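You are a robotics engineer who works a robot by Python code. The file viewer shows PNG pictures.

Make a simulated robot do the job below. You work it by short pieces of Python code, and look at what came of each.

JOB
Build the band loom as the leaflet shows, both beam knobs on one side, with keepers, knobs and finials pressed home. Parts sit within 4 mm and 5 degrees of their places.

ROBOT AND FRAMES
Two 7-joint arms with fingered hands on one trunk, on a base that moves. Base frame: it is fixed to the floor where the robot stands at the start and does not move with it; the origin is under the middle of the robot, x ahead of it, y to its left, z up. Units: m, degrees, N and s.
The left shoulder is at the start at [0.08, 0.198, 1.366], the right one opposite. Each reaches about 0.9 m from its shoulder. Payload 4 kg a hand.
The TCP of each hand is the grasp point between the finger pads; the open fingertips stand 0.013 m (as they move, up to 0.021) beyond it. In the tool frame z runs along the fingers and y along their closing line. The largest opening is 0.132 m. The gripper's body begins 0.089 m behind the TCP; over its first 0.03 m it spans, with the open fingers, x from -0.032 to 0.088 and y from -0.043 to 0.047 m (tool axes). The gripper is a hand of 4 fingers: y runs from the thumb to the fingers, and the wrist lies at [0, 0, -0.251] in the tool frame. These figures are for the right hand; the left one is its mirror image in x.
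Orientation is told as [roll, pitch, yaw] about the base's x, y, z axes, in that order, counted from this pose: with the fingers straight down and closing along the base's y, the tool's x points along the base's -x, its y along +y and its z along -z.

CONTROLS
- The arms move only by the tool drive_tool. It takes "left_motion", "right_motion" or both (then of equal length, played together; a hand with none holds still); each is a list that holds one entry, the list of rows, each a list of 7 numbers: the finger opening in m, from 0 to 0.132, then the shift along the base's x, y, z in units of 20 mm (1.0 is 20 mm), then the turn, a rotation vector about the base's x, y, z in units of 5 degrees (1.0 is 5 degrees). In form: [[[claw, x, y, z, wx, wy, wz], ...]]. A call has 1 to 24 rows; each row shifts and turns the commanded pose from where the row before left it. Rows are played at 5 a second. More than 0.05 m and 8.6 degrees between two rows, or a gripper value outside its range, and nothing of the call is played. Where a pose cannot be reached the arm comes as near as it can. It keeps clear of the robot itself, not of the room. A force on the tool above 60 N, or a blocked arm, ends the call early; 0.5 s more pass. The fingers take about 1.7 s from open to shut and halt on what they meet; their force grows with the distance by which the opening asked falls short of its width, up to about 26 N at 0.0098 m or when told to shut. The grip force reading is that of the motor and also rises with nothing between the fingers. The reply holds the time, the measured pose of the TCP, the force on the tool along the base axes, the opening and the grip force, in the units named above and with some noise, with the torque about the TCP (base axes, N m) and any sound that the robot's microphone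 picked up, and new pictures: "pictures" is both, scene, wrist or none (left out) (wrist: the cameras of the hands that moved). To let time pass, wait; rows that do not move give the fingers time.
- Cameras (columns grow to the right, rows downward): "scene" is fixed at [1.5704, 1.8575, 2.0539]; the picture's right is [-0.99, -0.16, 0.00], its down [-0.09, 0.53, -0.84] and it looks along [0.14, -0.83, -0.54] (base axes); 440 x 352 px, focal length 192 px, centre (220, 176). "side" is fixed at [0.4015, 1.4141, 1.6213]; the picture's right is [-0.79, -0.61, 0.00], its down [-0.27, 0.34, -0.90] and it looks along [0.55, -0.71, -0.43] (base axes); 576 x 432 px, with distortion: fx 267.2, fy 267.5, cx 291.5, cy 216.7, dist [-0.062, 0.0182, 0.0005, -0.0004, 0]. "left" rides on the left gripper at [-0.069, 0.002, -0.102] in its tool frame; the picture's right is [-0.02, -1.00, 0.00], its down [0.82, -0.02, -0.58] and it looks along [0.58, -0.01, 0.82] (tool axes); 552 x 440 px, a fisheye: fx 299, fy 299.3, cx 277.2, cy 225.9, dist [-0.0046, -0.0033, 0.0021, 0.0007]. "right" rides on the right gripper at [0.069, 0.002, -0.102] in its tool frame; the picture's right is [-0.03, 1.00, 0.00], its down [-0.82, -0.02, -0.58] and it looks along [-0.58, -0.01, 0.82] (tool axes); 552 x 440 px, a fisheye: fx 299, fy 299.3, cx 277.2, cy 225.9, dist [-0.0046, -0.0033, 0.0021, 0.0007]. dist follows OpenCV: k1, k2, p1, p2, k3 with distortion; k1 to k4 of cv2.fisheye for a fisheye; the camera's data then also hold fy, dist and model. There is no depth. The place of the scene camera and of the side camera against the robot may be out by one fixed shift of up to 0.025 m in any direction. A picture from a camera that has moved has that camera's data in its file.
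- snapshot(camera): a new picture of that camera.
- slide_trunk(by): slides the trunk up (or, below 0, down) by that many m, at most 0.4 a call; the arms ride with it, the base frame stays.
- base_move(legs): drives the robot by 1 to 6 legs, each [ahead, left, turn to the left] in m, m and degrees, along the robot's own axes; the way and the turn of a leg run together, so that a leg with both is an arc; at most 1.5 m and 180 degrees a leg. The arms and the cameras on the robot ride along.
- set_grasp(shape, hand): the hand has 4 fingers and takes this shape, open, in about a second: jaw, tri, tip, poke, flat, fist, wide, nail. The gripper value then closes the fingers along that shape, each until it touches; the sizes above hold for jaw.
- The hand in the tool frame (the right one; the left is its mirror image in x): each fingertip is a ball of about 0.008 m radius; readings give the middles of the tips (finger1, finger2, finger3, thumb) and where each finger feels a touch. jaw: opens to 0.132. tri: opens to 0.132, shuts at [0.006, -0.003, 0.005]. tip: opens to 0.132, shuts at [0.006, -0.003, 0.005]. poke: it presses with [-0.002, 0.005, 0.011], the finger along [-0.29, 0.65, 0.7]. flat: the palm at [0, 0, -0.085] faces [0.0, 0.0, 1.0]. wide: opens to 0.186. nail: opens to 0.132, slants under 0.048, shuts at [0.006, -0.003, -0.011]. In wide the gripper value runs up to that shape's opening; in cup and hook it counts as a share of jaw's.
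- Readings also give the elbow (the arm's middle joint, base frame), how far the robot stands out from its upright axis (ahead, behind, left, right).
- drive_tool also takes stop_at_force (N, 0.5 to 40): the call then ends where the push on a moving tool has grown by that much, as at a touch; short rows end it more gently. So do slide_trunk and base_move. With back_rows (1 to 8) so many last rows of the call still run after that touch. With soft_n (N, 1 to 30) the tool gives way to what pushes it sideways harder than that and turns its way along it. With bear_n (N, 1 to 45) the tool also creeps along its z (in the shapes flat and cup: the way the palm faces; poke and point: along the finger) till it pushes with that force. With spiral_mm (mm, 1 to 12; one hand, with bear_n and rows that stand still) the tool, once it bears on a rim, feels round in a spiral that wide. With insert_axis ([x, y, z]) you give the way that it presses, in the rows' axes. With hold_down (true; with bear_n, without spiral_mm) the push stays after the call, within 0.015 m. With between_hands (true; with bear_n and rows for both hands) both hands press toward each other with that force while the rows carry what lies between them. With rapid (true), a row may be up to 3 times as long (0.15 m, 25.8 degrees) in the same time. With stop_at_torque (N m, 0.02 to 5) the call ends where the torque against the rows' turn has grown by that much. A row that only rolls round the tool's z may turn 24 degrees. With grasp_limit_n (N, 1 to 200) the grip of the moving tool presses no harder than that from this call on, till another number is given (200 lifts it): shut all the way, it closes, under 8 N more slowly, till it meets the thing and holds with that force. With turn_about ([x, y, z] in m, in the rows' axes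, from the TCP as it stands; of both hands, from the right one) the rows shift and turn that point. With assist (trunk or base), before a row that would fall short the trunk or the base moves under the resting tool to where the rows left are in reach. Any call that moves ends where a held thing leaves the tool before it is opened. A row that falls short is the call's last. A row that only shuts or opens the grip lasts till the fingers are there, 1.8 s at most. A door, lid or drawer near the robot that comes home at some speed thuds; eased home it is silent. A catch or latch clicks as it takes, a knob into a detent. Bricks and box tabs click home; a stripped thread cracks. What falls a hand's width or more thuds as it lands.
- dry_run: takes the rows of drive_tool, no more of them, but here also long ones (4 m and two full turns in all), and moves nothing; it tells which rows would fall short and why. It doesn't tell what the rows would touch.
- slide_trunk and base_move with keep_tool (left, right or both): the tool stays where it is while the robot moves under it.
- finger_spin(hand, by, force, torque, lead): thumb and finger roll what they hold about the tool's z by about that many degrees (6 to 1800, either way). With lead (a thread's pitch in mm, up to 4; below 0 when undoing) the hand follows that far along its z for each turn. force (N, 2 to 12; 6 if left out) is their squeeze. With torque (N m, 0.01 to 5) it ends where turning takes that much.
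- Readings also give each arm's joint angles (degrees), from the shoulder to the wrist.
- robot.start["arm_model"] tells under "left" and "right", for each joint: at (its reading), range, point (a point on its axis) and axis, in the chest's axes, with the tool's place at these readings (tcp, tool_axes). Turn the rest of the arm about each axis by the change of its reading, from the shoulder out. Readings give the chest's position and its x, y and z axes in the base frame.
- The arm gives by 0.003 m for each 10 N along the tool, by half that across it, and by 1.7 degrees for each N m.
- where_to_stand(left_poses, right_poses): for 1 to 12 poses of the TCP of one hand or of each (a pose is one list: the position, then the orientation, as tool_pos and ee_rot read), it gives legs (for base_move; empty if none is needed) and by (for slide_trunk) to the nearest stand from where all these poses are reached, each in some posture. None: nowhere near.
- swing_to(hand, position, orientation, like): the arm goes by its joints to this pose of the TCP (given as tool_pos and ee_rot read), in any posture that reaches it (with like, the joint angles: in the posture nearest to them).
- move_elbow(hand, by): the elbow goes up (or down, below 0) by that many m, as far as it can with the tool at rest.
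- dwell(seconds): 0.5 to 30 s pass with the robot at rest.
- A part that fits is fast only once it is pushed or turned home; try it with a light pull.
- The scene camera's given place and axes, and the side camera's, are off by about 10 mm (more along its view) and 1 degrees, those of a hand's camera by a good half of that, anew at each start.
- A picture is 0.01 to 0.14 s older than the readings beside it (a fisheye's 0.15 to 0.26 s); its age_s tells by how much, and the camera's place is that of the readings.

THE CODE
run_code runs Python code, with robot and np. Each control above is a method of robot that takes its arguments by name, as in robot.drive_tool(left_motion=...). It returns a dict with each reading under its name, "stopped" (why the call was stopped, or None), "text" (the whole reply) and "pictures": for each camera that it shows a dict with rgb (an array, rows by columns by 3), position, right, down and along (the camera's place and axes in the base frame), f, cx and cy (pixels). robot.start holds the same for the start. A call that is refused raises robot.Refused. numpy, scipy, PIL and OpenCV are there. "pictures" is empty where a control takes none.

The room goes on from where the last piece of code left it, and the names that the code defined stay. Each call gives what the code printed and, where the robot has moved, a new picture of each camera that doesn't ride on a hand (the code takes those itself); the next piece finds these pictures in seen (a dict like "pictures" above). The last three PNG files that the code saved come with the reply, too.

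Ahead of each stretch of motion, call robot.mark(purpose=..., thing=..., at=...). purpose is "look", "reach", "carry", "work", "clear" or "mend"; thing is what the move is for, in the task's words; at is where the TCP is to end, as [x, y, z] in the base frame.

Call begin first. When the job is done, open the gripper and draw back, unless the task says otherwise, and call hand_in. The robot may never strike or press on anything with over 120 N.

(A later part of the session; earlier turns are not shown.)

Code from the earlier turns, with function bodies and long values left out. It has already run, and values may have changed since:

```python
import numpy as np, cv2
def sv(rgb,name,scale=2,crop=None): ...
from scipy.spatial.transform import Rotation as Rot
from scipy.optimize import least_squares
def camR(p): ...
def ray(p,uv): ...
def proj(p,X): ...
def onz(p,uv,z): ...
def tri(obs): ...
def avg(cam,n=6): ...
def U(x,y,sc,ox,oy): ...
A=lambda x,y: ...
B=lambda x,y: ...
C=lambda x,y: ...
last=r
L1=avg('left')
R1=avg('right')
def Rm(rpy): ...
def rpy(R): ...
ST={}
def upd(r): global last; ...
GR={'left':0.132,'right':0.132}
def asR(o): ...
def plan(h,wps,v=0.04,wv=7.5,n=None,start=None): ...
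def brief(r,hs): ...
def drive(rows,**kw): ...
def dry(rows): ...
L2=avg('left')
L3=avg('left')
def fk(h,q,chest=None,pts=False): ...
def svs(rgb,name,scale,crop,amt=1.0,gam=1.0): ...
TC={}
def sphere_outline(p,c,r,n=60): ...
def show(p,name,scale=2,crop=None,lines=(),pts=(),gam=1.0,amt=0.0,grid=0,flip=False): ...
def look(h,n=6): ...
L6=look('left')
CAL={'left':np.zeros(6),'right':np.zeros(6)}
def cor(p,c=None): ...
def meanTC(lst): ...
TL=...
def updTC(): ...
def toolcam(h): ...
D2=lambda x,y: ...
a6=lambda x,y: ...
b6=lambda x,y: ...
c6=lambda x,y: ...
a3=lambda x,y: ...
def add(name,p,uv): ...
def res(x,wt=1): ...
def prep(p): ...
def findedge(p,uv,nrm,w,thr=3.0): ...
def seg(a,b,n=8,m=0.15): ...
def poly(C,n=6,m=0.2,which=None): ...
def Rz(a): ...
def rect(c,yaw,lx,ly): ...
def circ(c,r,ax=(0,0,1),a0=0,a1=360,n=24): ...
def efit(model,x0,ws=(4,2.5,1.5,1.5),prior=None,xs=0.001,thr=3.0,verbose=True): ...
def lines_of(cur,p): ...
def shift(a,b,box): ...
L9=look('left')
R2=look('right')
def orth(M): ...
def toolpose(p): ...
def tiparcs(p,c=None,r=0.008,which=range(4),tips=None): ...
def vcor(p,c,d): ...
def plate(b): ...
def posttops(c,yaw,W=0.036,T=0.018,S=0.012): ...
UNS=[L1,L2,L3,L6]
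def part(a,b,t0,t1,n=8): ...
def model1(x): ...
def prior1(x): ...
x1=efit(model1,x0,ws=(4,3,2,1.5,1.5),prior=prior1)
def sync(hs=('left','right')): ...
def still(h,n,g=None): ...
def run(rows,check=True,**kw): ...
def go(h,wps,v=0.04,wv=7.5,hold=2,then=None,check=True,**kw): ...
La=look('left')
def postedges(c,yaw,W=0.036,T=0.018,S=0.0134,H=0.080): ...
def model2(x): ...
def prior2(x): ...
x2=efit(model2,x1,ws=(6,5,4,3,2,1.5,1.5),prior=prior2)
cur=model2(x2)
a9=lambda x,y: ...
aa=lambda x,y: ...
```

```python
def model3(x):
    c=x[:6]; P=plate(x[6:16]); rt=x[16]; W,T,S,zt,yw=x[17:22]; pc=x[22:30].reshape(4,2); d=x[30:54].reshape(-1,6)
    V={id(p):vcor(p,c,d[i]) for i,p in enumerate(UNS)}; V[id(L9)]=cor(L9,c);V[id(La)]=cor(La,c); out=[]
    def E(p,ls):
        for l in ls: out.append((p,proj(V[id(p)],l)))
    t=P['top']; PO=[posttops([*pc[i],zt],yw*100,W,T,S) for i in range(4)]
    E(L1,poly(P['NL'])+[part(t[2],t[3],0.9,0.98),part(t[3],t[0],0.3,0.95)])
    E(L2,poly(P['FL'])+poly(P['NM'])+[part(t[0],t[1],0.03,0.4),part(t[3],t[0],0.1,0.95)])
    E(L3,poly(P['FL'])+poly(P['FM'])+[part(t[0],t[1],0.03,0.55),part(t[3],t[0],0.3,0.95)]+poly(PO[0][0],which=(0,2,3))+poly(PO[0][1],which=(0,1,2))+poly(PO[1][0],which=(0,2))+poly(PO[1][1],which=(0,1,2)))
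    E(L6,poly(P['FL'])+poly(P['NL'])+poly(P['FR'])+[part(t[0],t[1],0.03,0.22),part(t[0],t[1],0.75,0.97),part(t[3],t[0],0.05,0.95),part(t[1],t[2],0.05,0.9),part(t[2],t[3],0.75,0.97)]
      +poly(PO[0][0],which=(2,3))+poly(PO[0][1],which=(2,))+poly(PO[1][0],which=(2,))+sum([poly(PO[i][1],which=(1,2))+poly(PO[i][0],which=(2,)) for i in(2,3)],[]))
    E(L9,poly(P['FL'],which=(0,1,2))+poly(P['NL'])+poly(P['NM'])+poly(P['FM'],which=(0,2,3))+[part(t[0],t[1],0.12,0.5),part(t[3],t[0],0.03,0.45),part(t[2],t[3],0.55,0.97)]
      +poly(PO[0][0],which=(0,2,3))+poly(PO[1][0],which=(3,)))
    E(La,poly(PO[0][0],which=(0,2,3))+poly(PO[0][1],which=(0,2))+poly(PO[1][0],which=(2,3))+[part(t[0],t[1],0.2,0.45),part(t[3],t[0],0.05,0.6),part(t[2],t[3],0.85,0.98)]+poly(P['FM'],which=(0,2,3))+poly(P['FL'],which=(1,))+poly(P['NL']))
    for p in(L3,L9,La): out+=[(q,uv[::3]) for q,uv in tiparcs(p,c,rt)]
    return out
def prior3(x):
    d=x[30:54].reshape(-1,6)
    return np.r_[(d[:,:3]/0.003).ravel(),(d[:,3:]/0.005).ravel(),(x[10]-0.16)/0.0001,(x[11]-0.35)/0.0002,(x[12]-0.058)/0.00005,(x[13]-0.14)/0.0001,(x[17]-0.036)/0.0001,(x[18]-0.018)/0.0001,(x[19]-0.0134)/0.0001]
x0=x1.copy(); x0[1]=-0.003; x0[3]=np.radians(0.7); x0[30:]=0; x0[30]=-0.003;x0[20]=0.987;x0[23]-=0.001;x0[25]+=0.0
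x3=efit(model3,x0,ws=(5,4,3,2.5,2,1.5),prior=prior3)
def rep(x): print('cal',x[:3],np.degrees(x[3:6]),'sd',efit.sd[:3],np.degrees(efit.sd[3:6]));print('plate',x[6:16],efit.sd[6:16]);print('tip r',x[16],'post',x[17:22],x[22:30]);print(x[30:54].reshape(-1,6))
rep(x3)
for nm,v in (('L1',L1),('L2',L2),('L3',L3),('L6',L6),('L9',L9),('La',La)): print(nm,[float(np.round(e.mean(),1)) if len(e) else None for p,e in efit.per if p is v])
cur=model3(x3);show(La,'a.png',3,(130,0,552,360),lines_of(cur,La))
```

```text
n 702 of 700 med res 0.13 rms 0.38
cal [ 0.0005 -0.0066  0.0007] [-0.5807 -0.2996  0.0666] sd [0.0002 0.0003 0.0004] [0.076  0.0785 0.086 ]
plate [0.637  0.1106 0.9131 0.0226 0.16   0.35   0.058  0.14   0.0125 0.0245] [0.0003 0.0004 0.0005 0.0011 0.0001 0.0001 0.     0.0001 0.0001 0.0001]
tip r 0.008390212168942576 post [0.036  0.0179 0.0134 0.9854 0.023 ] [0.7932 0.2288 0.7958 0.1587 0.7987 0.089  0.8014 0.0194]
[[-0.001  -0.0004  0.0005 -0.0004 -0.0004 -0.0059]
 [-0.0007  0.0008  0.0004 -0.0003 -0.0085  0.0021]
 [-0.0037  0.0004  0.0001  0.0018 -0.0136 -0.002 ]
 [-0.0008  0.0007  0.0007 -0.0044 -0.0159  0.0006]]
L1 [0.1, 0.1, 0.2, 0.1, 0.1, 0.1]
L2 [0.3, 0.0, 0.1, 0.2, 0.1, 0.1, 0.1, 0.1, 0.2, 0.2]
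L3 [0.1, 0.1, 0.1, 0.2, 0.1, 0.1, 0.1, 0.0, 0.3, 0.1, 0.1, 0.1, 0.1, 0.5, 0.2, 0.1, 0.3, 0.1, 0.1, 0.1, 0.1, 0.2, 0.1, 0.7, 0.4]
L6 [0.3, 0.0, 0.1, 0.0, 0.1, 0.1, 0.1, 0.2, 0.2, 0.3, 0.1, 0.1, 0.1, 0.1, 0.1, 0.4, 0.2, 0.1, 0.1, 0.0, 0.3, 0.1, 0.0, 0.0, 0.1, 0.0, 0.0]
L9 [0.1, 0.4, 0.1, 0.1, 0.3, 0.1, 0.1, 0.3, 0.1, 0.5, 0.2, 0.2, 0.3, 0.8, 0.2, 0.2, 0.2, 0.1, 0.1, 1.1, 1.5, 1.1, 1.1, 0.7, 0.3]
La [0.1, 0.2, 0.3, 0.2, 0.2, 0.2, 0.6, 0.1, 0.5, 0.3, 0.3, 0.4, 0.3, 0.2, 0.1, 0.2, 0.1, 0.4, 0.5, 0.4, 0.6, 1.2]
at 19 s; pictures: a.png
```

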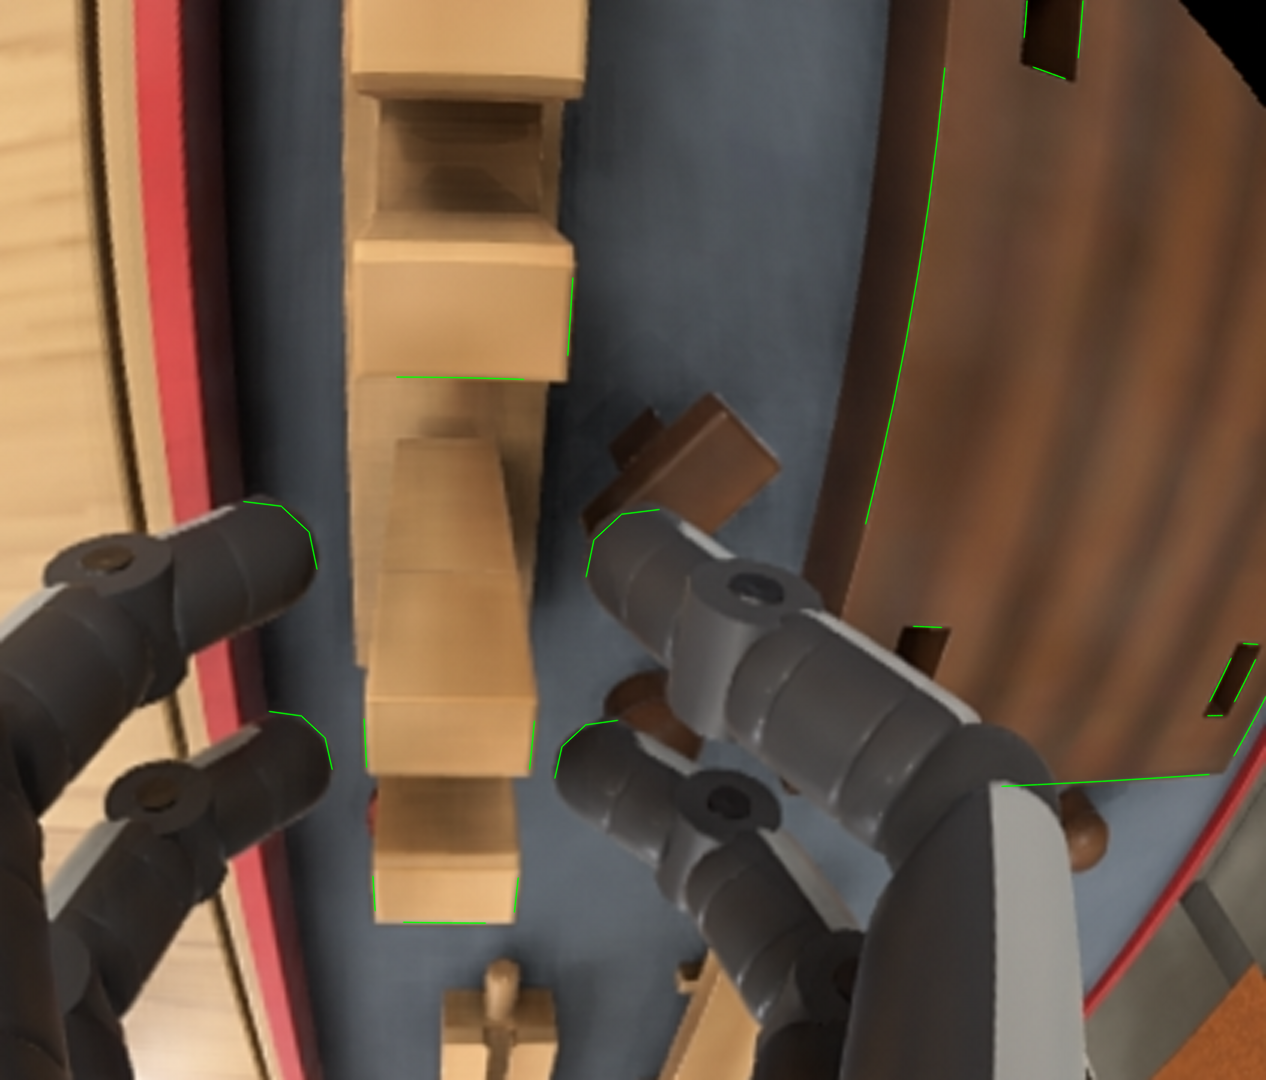

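```python
def fromtool(p):
    q=dict(p); t,M=TC[p['hand']]; Rt=toolpose(p)[1]; q['position']=p['tp']+Rt@t; return q
La0=dict(La)
def model4(x):
    La['position']=La0['position']+x[54:57]
    return model3(x)
x4=efit(model4,np.r_[x3,0,0,0],ws=(3,2.5,2,1.5),prior=prior3); La['position']=La0['position']
rep(x4);print('La shift',x4[54:],efit.sd[54:],'reading-cam',La['tp']-toolpose(La)[0],L9['tp']-toolpose(L9)[0])
for nm,v in (('L9',L9),('La',La)): print(nm,[float(np.round(e.mean(),1)) if len(e) else None for p,e in efit.per if p is v])
p,R=fk('left',last['left_joint angles']);print(p,rpy(R),last['chest position'],last['chest axes'])
for p,pos,rot in TL['left']+[(L6,L6['tp'],0)]: p['hand']='left';print(np.array(pos)-toolpose(p)[0])
```

```text
n 709 of 700 med res 0.1 rms 0.3
cal [ 0.     -0.0054  0.0005] [-0.1166 -0.0789  0.1121] sd [0.0002 0.0003 0.0005] [0.066  0.0882 0.084 ]
plate [0.6365 0.1089 0.9141 0.0214 0.16   0.3499 0.058  0.14   0.0125 0.0245] [0.0002 0.0004 0.0006 0.0011 0.     0.0002 0.     0.0001 0.0001 0.0001]
tip r 0.008286410768114379 post [0.036  0.0178 0.0134 0.9861 0.0231] [0.7932 0.2275 0.7957 0.1576 0.7983 0.088  0.801  0.0181]
[[-0.0031 -0.0017  0.0004 -0.0002 -0.0008 -0.0018]
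 [-0.0002 -0.0008  0.0001  0.0005 -0.0027 -0.0001]
 [-0.0012 -0.0001 -0.0002 -0.0001  0.0001 -0.001 ]
 [-0.     -0.0004 -0.0003 -0.0017 -0.0067  0.0003]]
La shift [-0.0002 -0.0013  0.0003] [0.0001 0.0001 0.0002] reading-cam [ 0.0006 -0.0013 -0.0021] [ 0.0001 -0.     -0.0002]
L9 [0.1, 0.1, 0.1, 0.1, 0.1, 0.1, 0.2, 0.1, 0.1, 0.1, 0.0, 0.1, 0.1, 0.1, 0.2, 0.2, 0.1, 0.1, 0.1, 0.1, 0.3, 1.0, 1.1, 1.0, 0.4]
La [0.1, 0.1, 0.1, 0.1, 0.2, 0.1, 0.5, 0.1, 0.3, 0.2, 0.0, 0.1, 0.1, 0.1, 0.1, 0.2, 0.1, 0.1, 0.5, 0.6, 0.6, 1.2]
[0.7921 0.227  0.9598] [  0.0429   0.0012 -88.0927] [0.174, 0.0992, 1.3565] [[1.0, 0.0018, -0.0024], [-0.0018, 1.0, 0.0], [0.0024, 0.0, 1.0]]
[-0.0007  0.0004 -0.001 ]
[-0.0025 -0.0001 -0.0017]
[ 0.0007 -0.0001 -0.0019]
[-0.0007 -0.0007 -0.0021]
[-0.0011  0.0002 -0.0025]
[-0.0011  0.0002 -0.0026]
[-0.0001 -0.0013 -0.0023]
at 19 s; pictures: none, as the robot has not moved
```

```python
CAL['left']=x4[:6].copy(); PL=x4[6:16].copy(); POST=[np.r_[c,x4[20]] for c in x4[22:30].reshape(4,2)]
r=run({'left':still('left',1,0.0)},check=False);print(r['left_fingertips'])
Lb=look('left');show(Lb,'a.png',3,(130,60,430,360))
```

```text
t 20.6 stopped: None
  left p [0.7939, 0.2274, 0.9587] rot [-0.1, 0.0, -88.0] F [0.1, 0.4, 0.8] T [-0.01, -0.01, -0.01] w 0.0142 gf 18.4 j [-7.4, 23.4, 50.1, 27.5, 44.3, -125.7, 53.6]
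  > left_mean force: [0.01, 0.01, 0.08]
  > left_touch: [[-0.019, 0.0099, 0.0055], [0.0173, 0.009, 0.0042], [0.0162, -0.0084, 0.0036], [-0.0192, -0.0077, 0.0044]]
  > right_mean force: [-0.07, 0.19, 0.07]
  > left joints allow a turn about the tool's z of: [240.0, -120.0]
  > stops so far: 1
  cam-tool left [0.7933 0.2286 0.9609] [  0.02   0.01 -88.06]
[[-0.0182, 0.0151, 0.0046], [0.0173, 0.0143, 0.0043], [0.0181, -0.0135, 0.004], [-0.0196, -0.0129, 0.0037]]
at 21 s; pictures: scene, side, a.png
```

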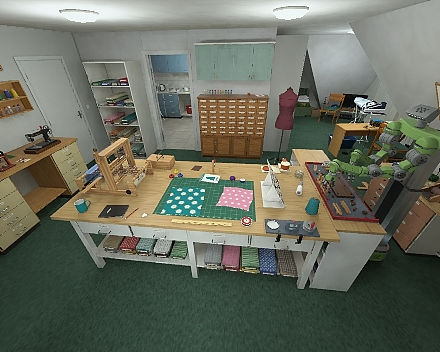

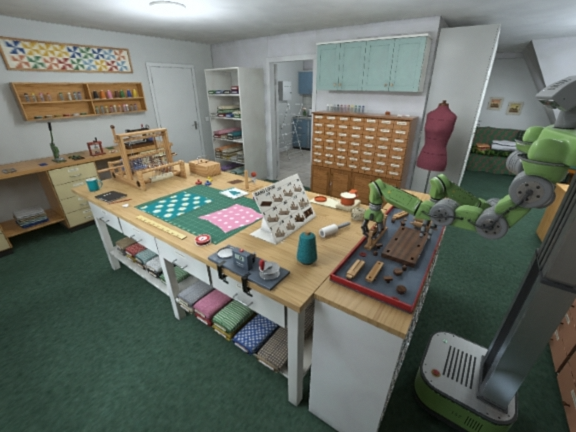

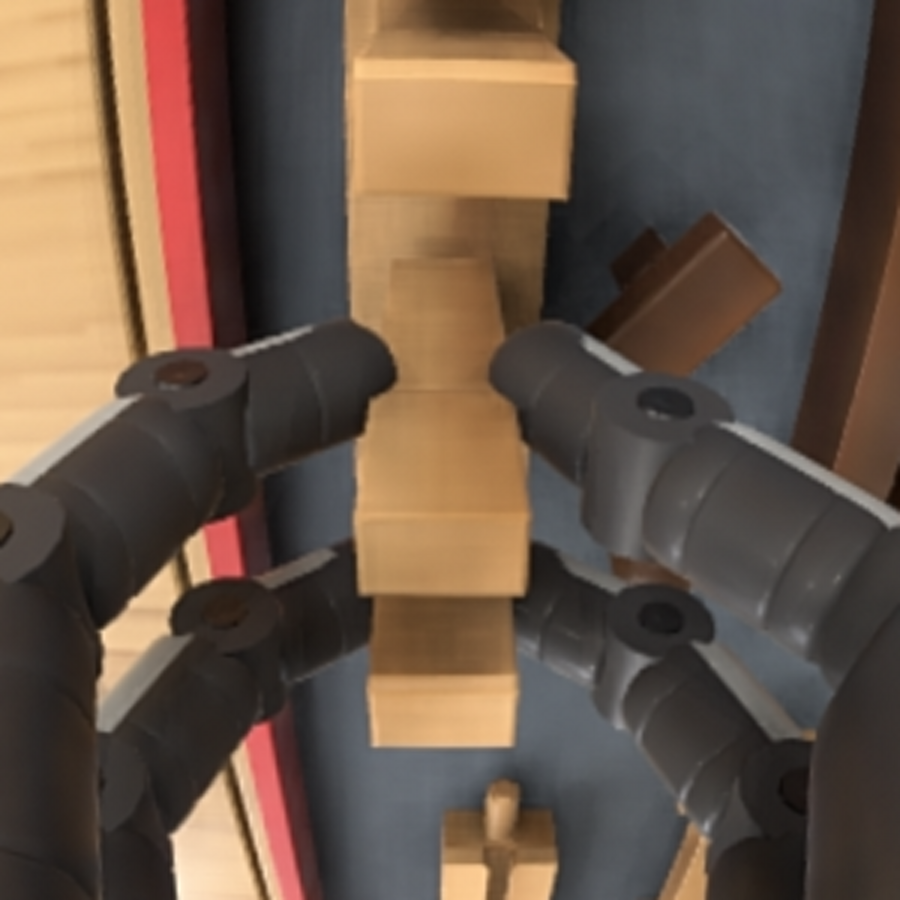

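```python
MORT=plate(PL); print(MORT['FLc'])
robot.mark(purpose='carry',thing='first forked post',at=[0.6892,0.251,0.968])
p=ST['left']['p']
r=go('left',[(p+[0,0,0.026],),(p+[-0.012,0.003,0.046],),([0.70,0.249,1.008],),([0.6892,0.251,0.998],[0,0,-87.9])],v=0.022,hold=3)
print(r['left_fingertips'])
Lc=look('left');show(Lc,'a.png',4,(170,40,400,340),amt=0.5);show(Lc,'l.png')
```

```text
[0.6893 0.251  0.9141]
t 23.7 stopped: None
  left p [0.6897, 0.2497, 0.9963] rot [-0.1, 0.0, -88.0] F [-0.9, -0.9, 0.2] T [0.02, 0.01, -0.03] w 0.0147 gf 18.6 j [-6.3, -10.9, 84.3, 36.1, 54.7, -140.9, 62.8]
  > left_mean force: [0.15, -0.1, -0.35]
  > left_touch: [[-0.0193, 0.0101, 0.0051], [0.0171, 0.0089, 0.0046], [0.0163, -0.0089, 0.0043], [-0.019, -0.0082, 0.0038]]
  > right_mean force: [-0.25, -0.06, 0.21]
  > left joints allow a turn about the tool's z of: [250.0, -110.0]
  > stops so far: 1
  cam-tool left [0.6894 0.2508 0.9977] [  0.     0.05 -88.13]
[[-0.0182, 0.0151, 0.0046], [0.0173, 0.0143, 0.0043], [0.0181, -0.0135, 0.004], [-0.0196, -0.0129, 0.0037]]
at 24 s; pictures: scene, side, a.png, l.png
```

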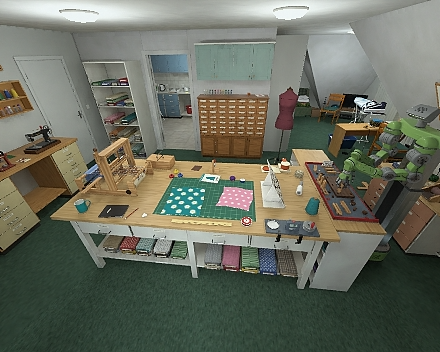

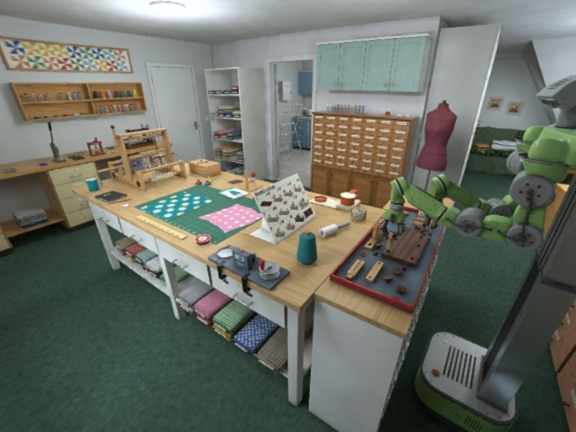

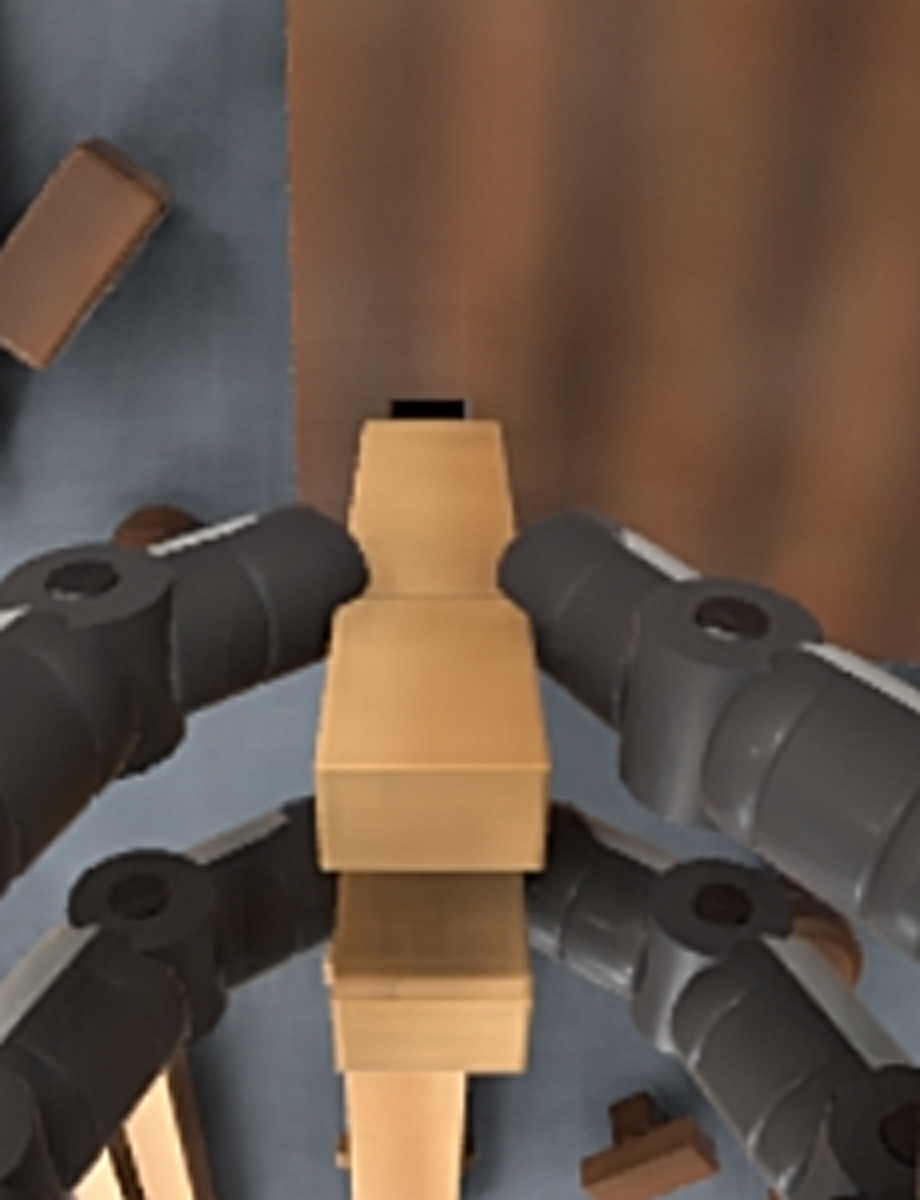

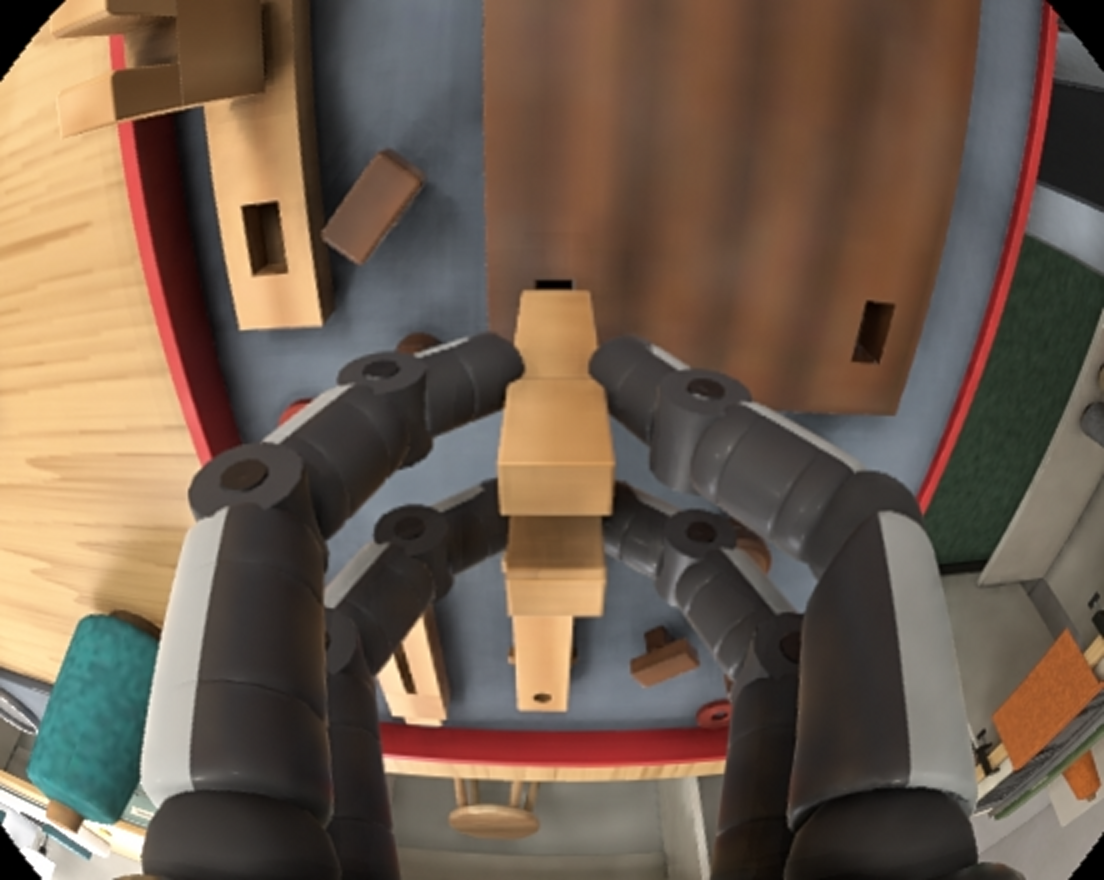

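```python
def onplane(p,uv,p0,n):
    d=ray(p,uv); return p['position']+d*(((np.array(p0)-p['position'])@n)/(d@n))[:,None]
q=vcor(La,None,np.r_[x4[54:57],0,0,0]); ny=Rz(2.2)@[0,1,0]
print(onplane(q,[U(298,372,8,225,100),U(560,372,8,225,100),U(400,722,8,225,100),U(400,1065,8,225,100)],POST[0]-0.018*ny,ny))
def pose(x,R0=np.eye(3)): 
    Rr=Rot.from_rotvec(x[3:6]).as_matrix()@R0; return lambda P:np.array(P)@Rr.T+x[:3]
def fitplate(p,edges,x0=None,free=(0,1,2,3),ws=(4,2.5,1.5)):
    v=cor(p); b0=PL.copy() if x0 is None else x0
    def m(x):
        b=b0.copy(); b[list(free)]=x; P=plate(b); t=P['top']; ls=[]
        for e in edges:
            if isinstance(e[0],str): ls+=poly(P[e[0]],which=e[1])
            else: ls.append(part(t[e[0]],t[(e[0]+1)%4],e[1],e[2]))
        return [(p,proj(v,l)) for l in ls]
    x=efit(m,b0[list(free)],ws=ws); b=b0.copy(); b[list(free)]=x; print('plate',b[:4],'d',(b-PL)[:4]*1000,'sd',efit.sd*1000); return b,m(x)
b,cur=fitplate(Lc,[('NL',(0,1,2,3)),('FL',(1,)),(0,0.06,0.38),(2,0.65,0.98),(3,0.03,0.25)])
print(plate(b)['FLc'], onz(cor(Lc),[U(391,400,4,170,40),U(465,400,4,170,40)],b[2]),plate(b)['FL'])
```

```text
[[0.8027 0.2098 0.9094]
 [0.7853 0.2091 0.9086]
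 [0.7956 0.2095 0.9582]
 [0.7954 0.2095 0.9859]]
n 53 of 54 med res 0.09 rms 0.14
plate [0.6371 0.1105 0.9136 0.0216] d [ 0.5446  1.5477 -0.4744  0.1956] sd [0.1688 0.1258 0.2023 0.7504]
[0.6898 0.2526 0.9136] [[0.6966 0.2408 0.9136]
 [0.6848 0.2401 0.9136]] [[0.6956 0.2651 0.9136]
 [0.6965 0.2406 0.9136]
 [0.684  0.2401 0.9136]
 [0.683  0.2646 0.9136]]
at 24 s; pictures: none, as the robot has not moved
```

```python
PH=0.077
def fitpost_inhand(p,z0=0.0252,ws=(5,3,2,1.5),showit=True):
    v=cor(p); tp,Rt=toolpose(p); sg=np.sign((v['position']-tp)[1]) # side of the camera
    yaw0=rpy(Rt)[2]; yaw0=yaw0+90 if yaw0<0 else yaw0-90
    def m(x):
        f=pose(x,Rz(yaw0)); W,T,S=0.018,0.009,0.0067; y=sg*W
        ls=[seg([-T,y,-PH],[T,y,-PH],8)]
        for a in(-T,T): ls+=[seg([a,y,-PH],[a,y,-0.052],6,0.1),seg([a,y,-0.013],[a,y,0],4),seg([a,y,0],[a,sg*S,0],3,0.25),seg([a,-y,0],[a,-sg*S,0],4,0.25)]
        ls+=[seg([-T,-y,0],[T,-y,0],8)]
        return [(p,proj(v,f(l))) for l in ls]
    x0=np.r_[tp+[0,0,z0],0,0,0]
    x=efit(m,x0,ws=ws,prior=lambda x:np.r_[x[3:]/0.02,(x[2]-x0[2])/0.002])
    f=pose(x,Rz(yaw0)); print('top',x[:3],'rot',np.degrees(x[3:]).round(2),'sd',np.degrees(efit.sd[3:]).round(2),'tenon',f([0,0,-PH-0.018]),'tcp',tp)
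    if showit: show(p,'a.png',4,(200,110,360,330),[u for _,u in m(x)])
    return x,f
xp,fp_=fitpost_inhand(Lc)
```

```text
n 54 of 50 med res 0.11 rms 0.23
top [0.6899 0.2501 1.0235] rot [-0.18  0.05  1.02] sd [0.24 0.1  0.19] tenon [0.6898 0.2498 0.9285] tcp [0.6894 0.2508 0.9977]
at 24 s; pictures: a.png
```

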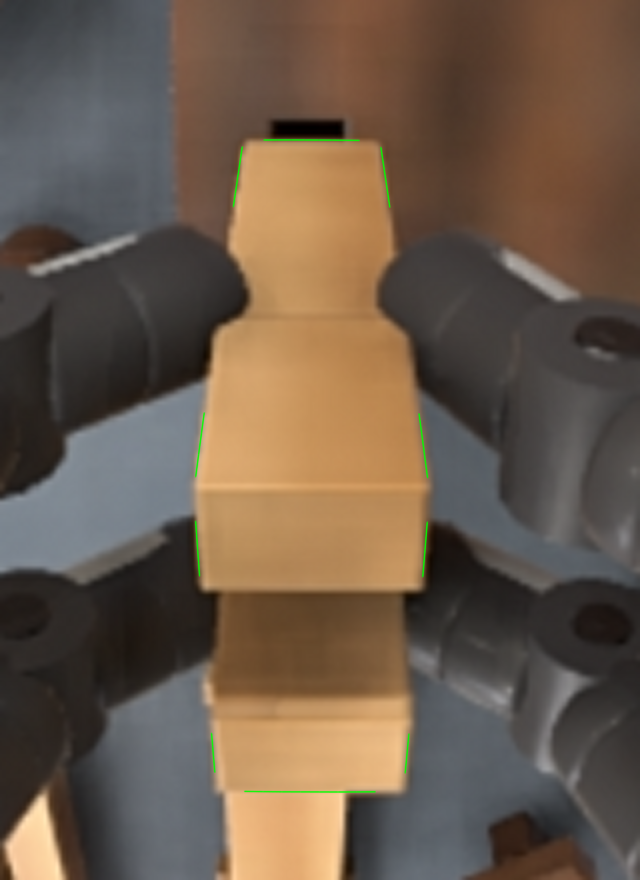

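```python
def rel(h,steps,**kw):
    """steps: (dx,dy,dz,[wx,wy,wz deg],grip)"""
    rows=[]
    for st in steps:
        w=st[3] if len(st)>3 and st[3] is not None else (0,0,0); g=st[4] if len(st)>4 else (rows[-1][0] if rows else GR[h])
        rows.append([g,st[0]/0.02,st[1]/0.02,st[2]/0.02,w[0]/5,w[1]/5,w[2]/5])
    return run({h:rows},check=False,**kw)
r=rel('left',[(0,0.0017,-0.003,(0,0,-0.4)),(0,0.001,-0.004,(0,0,-0.3))]+[(0,0,-0.004)]*7+[(0,0,-0.002)],stop_at_force=6)
Ld=look('left');show(Ld,'a.png',4,(170,40,400,340),amt=0.5)
```

```text
t 26.3 stopped: stopped in row 10 (left hand): the force on the tool changed by as much as was asked; the commanded pose now lies on the row's line, as far along as the tool got
  left p [0.6905, 0.2514, 0.964] rot [-0.1, -0.1, -88.6] F [-0.1, -0.5, 0.2] T [-0.01, 0.0, -0.04] w 0.0147 gf 24.9 j [-5.9, -10.9, 79.1, 38.3, 51.0, -135.7, 58.1]
  > left_touch: [[-0.0185, 0.01, 0.004], [0.0157, 0.0089, 0.0043], [0.0156, -0.0097, 0.0037], [-0.0175, -0.0076, 0.0036]]
  > left joints allow a turn about the tool's z of: [250.0, -120.0]
  > stops so far: 1
  > stopped in row 10 (left hand): the force on the tool changed by as much as was asked; the commanded pose now lies on the row's line, as far along as the tool got
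  cam-tool left [0.6906 0.2526 0.9652] [ -0.24  -0.09 -88.49]
at 26 s; pictures: scene, side, a.png
```

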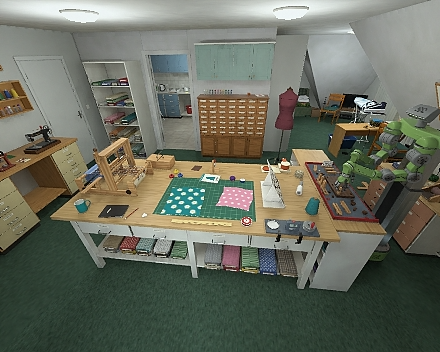

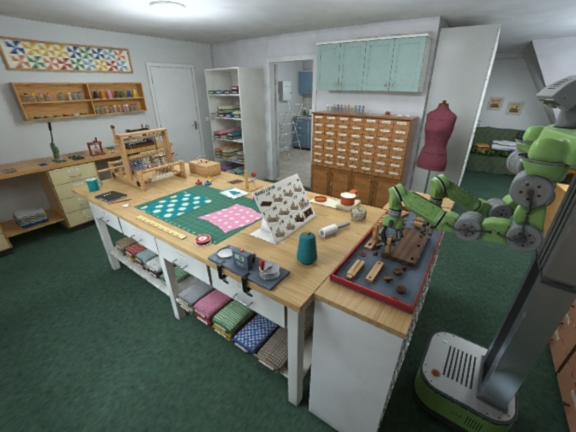

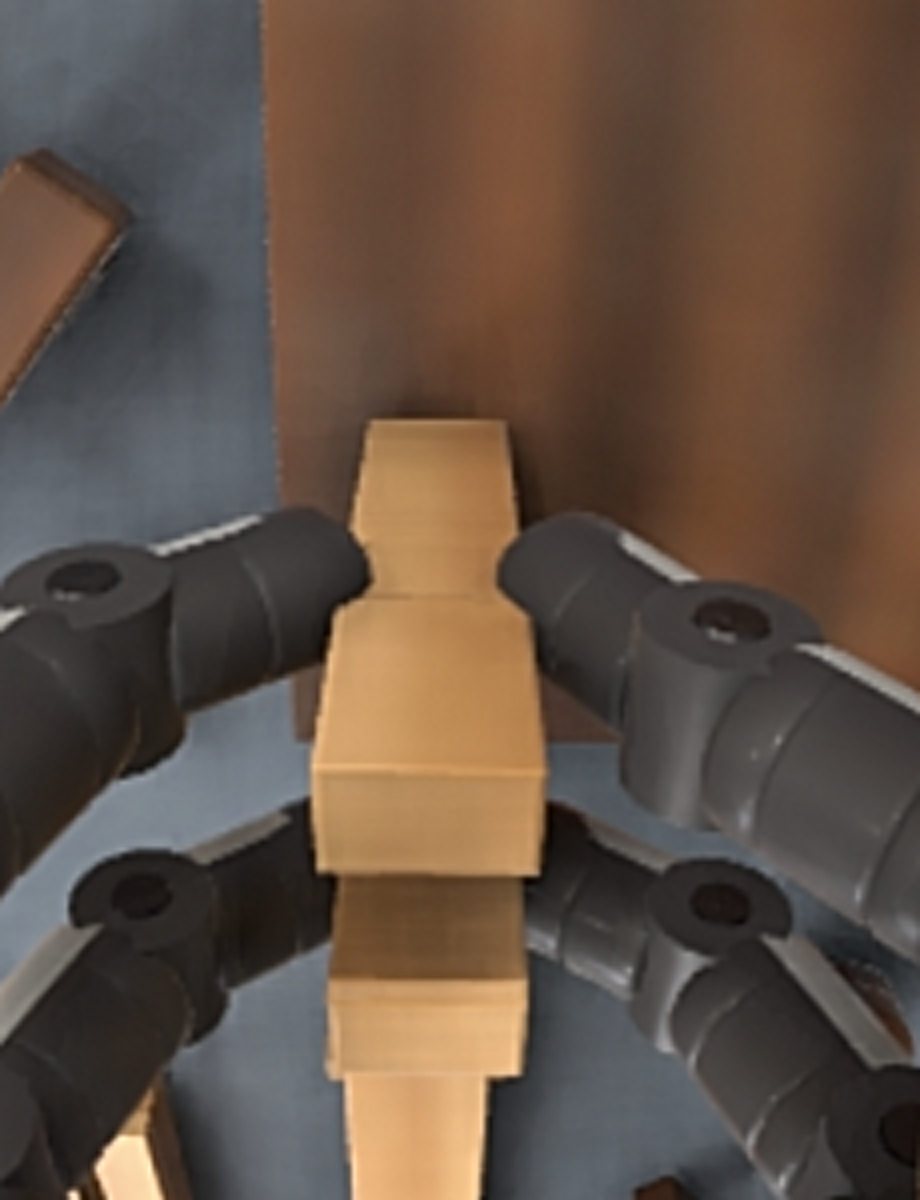

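```python
robot.mark(purpose='reach',thing='second forked post',at=[0.7957,0.158,0.961])
p=ST['left']['p']
rows=still('left',1,0.04); GR['left']=0.04
rows+=plan('left',[(p+[0,0,0.035],),(p+[0.02,-0.018,0.058],),([0.785,0.166,1.02],),([0.7957,0.1585,1.005],[0,0,-87.8])],v=0.025)+still('left',2)
r=run({'left':rows})
Le=look('left');show(Le,'l.png')
```

```text
t 30.3 stopped: None
  left p [0.7939, 0.1571, 1.0049] rot [0.1, 0.0, -88.1] F [0.2, 0.1, -0.3] T [0.0, -0.03, -0.02] w 0.0402 gf 0.1 j [-14.6, 28.9, 54.2, 19.0, 45.2, -127.4, 61.8]
  > left_mean force: [-0.14, -0.03, -0.2]
  > right_mean force: [-0.09, 0.26, -0.08]
  > left joints allow a turn about the tool's z of: [250.0, -110.0]
  > stops so far: 1
  cam-tool left [0.7951 0.1575 1.0051] [  0.27  -0.04 -87.95]
at 30 s; pictures: scene, side, l.png
```

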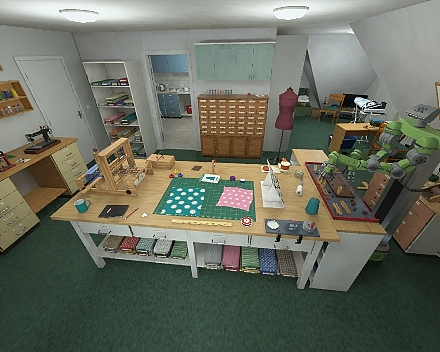

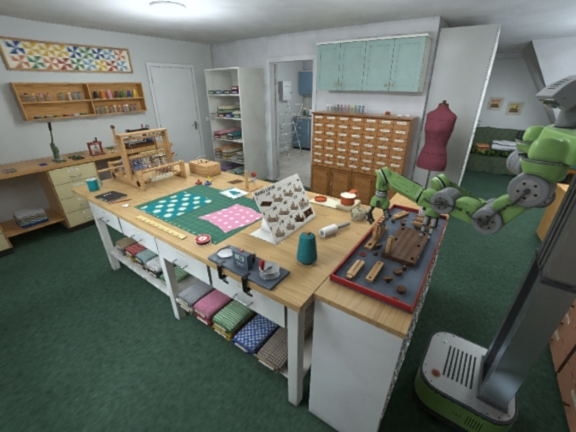

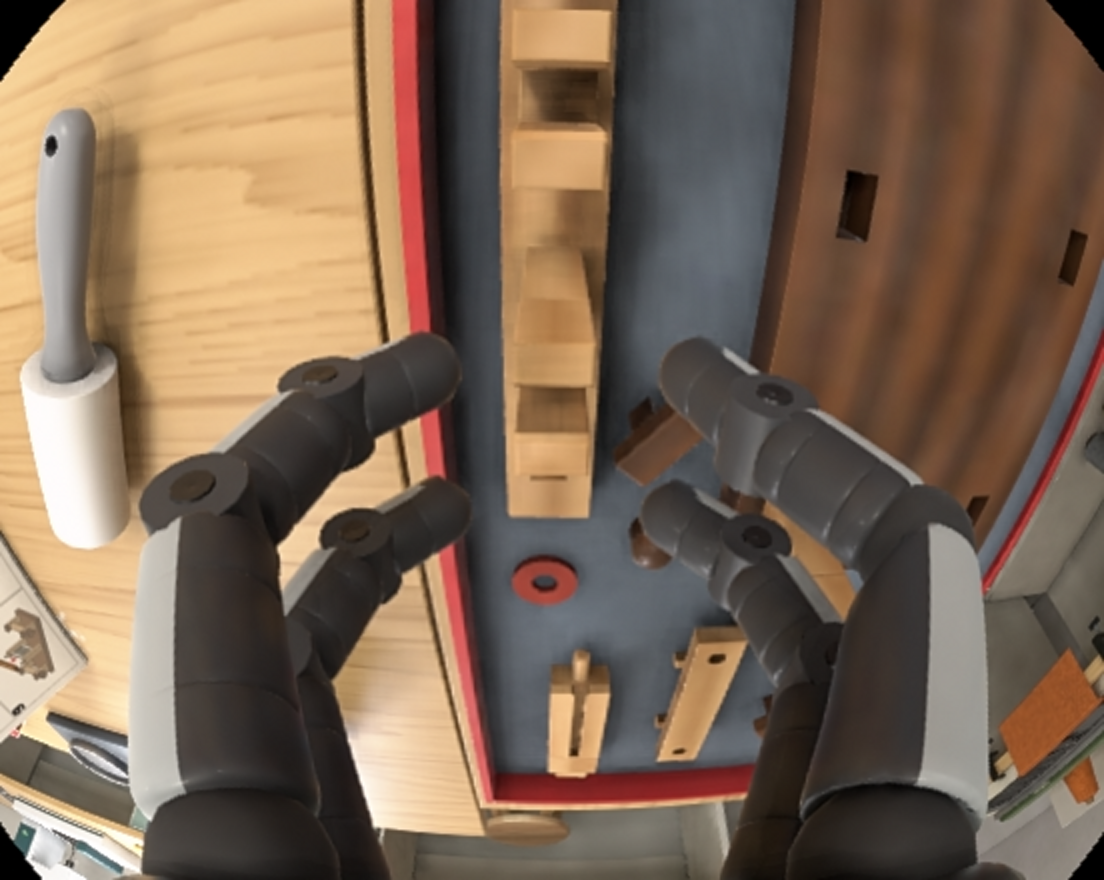

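```python
b,cur=fitplate(Le,[('FM',(0,1,2,3)),('NM',(0,1,2,3)),('NL',(1,)),(0,0.3,0.7)])
show(Le,'a.png',7,(235,0,325,260),[proj(cor(Le),np.r_[t,t[:1]]) for c in POST[1:3] for t in posttops(c,2.2,S=0.0134)],amt=0.7)
```

```text
n 59 of 62 med res 0.12 rms 0.26
plate [0.637  0.1086 0.9127 0.0232] d [ 0.4988 -0.2995 -1.3645  1.8108] sd [0.2056 0.1111 0.2884 0.9263]
at 30 s; pictures: a.png
```

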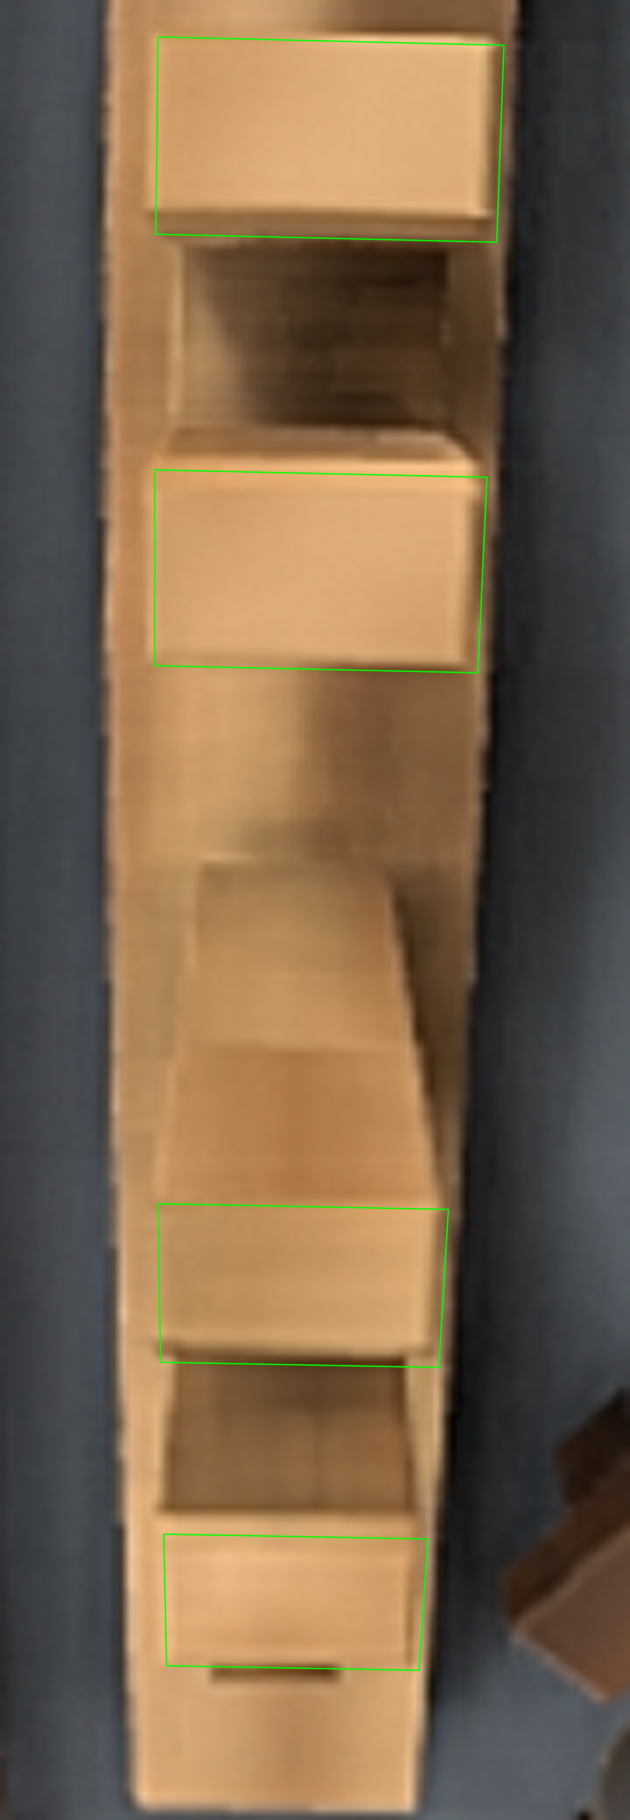

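```python
r=go('left',[([0.7957,0.1577,0.961],[0,0,-87.8],0.034)],v=0.018,hold=1,then=0.0);print(r['left_fingertips'])
R3=look('right')
def modelR(x):
    v=cor(R2,x[:6]);P=plate(PL);t=P['top']
    ls=sum([poly(P[k]) for k in('NL','NM','NR','FM','FR')],[])+[part(t[2],t[3],0.1,0.6),part(t[2],t[3],0.8,0.97),part(t[0],t[1],0.4,0.95),part(t[1],t[2],0.05,0.3)]
    return [(R2,proj(v,l)) for l in ls]
P=plate(PL)
fl=lambda x,y:np.array([551,439])-D2(x,y)
ob=[(P['NLc'],fl(90,507)),(P['NMc'],fl(387,501)),(P['NRc'],fl(767,476)),(P['FMc'],fl(410,281)),(P['FRc'],fl(700,268))]
so=least_squares(lambda c:np.r_[np.concatenate([proj(cor(R1,c),X)[0]-uv for X,uv in ob]),c[:3]/0.01,c[3:]/0.02],np.zeros(6),x_scale=0.001);print(so.x,so.fun)
xr=efit(modelR,so.x,ws=(5,3,2,2));print(xr[:3],np.degrees(xr[3:]),efit.sd)
tipR=[U(355,268,8,80,155),U(510,760,8,80,155)]
show(R2,'a.png',2,None,[u for _,u in modelR(xr)]+[u for _,u in tiparcs(R2,xr,0.0083)])
```

```text
t 32.7 stopped: None
  left p [0.7956, 0.1587, 0.9593] rot [0.0, 0.1, -88.1] F [-0.8, 0.1, 0.4] T [0.01, -0.05, 0.0] w 0.0138 gf 23.4 j [-14.4, 28.8, 48.0, 20.8, 41.0, -120.4, 57.5]
  > left_mean force: [0.01, -0.07, 0.16]
  > left_touch: [[-0.0174, 0.0083, 0.005], [0.0144, 0.0104, 0.0051], [0.0162, -0.0083, 0.0054], [-0.0184, -0.0098, 0.0048]]
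  > right_mean force: [0.24, 0.07, 0.05]
  > left joints allow a turn about the tool's z of: [240.0, -120.0]
  > stops so far: 1
  cam-tool left [0.7958 0.1588 0.9605] [  0.    -0.02 -87.89]
[[-0.0178, 0.0133, 0.0044], [0.0183, 0.0123, 0.0044], [0.0182, -0.0137, 0.0056], [-0.0188, -0.0158, 0.0047]]
[-0.0018  0.0008 -0.0133  0.01   -0.0003  0.008 ] [ 0.0452  0.0349  0.1448  0.1354 -0.2545  0.0344  0.0962 -0.0893 -0.0328 -0.1895 -0.1767  0.0778 -1.3336  0.4996 -0.0155  0.3978]
n 152 of 152 med res 0.3 rms 0.32
[ 0.0006  0.0019 -0.0113] [ 0.7224 -0.1821  0.4373] [0.0004 0.0004 0.0002 0.0016 0.0016 0.0006]
at 33 s; pictures: scene, side, a.png
```

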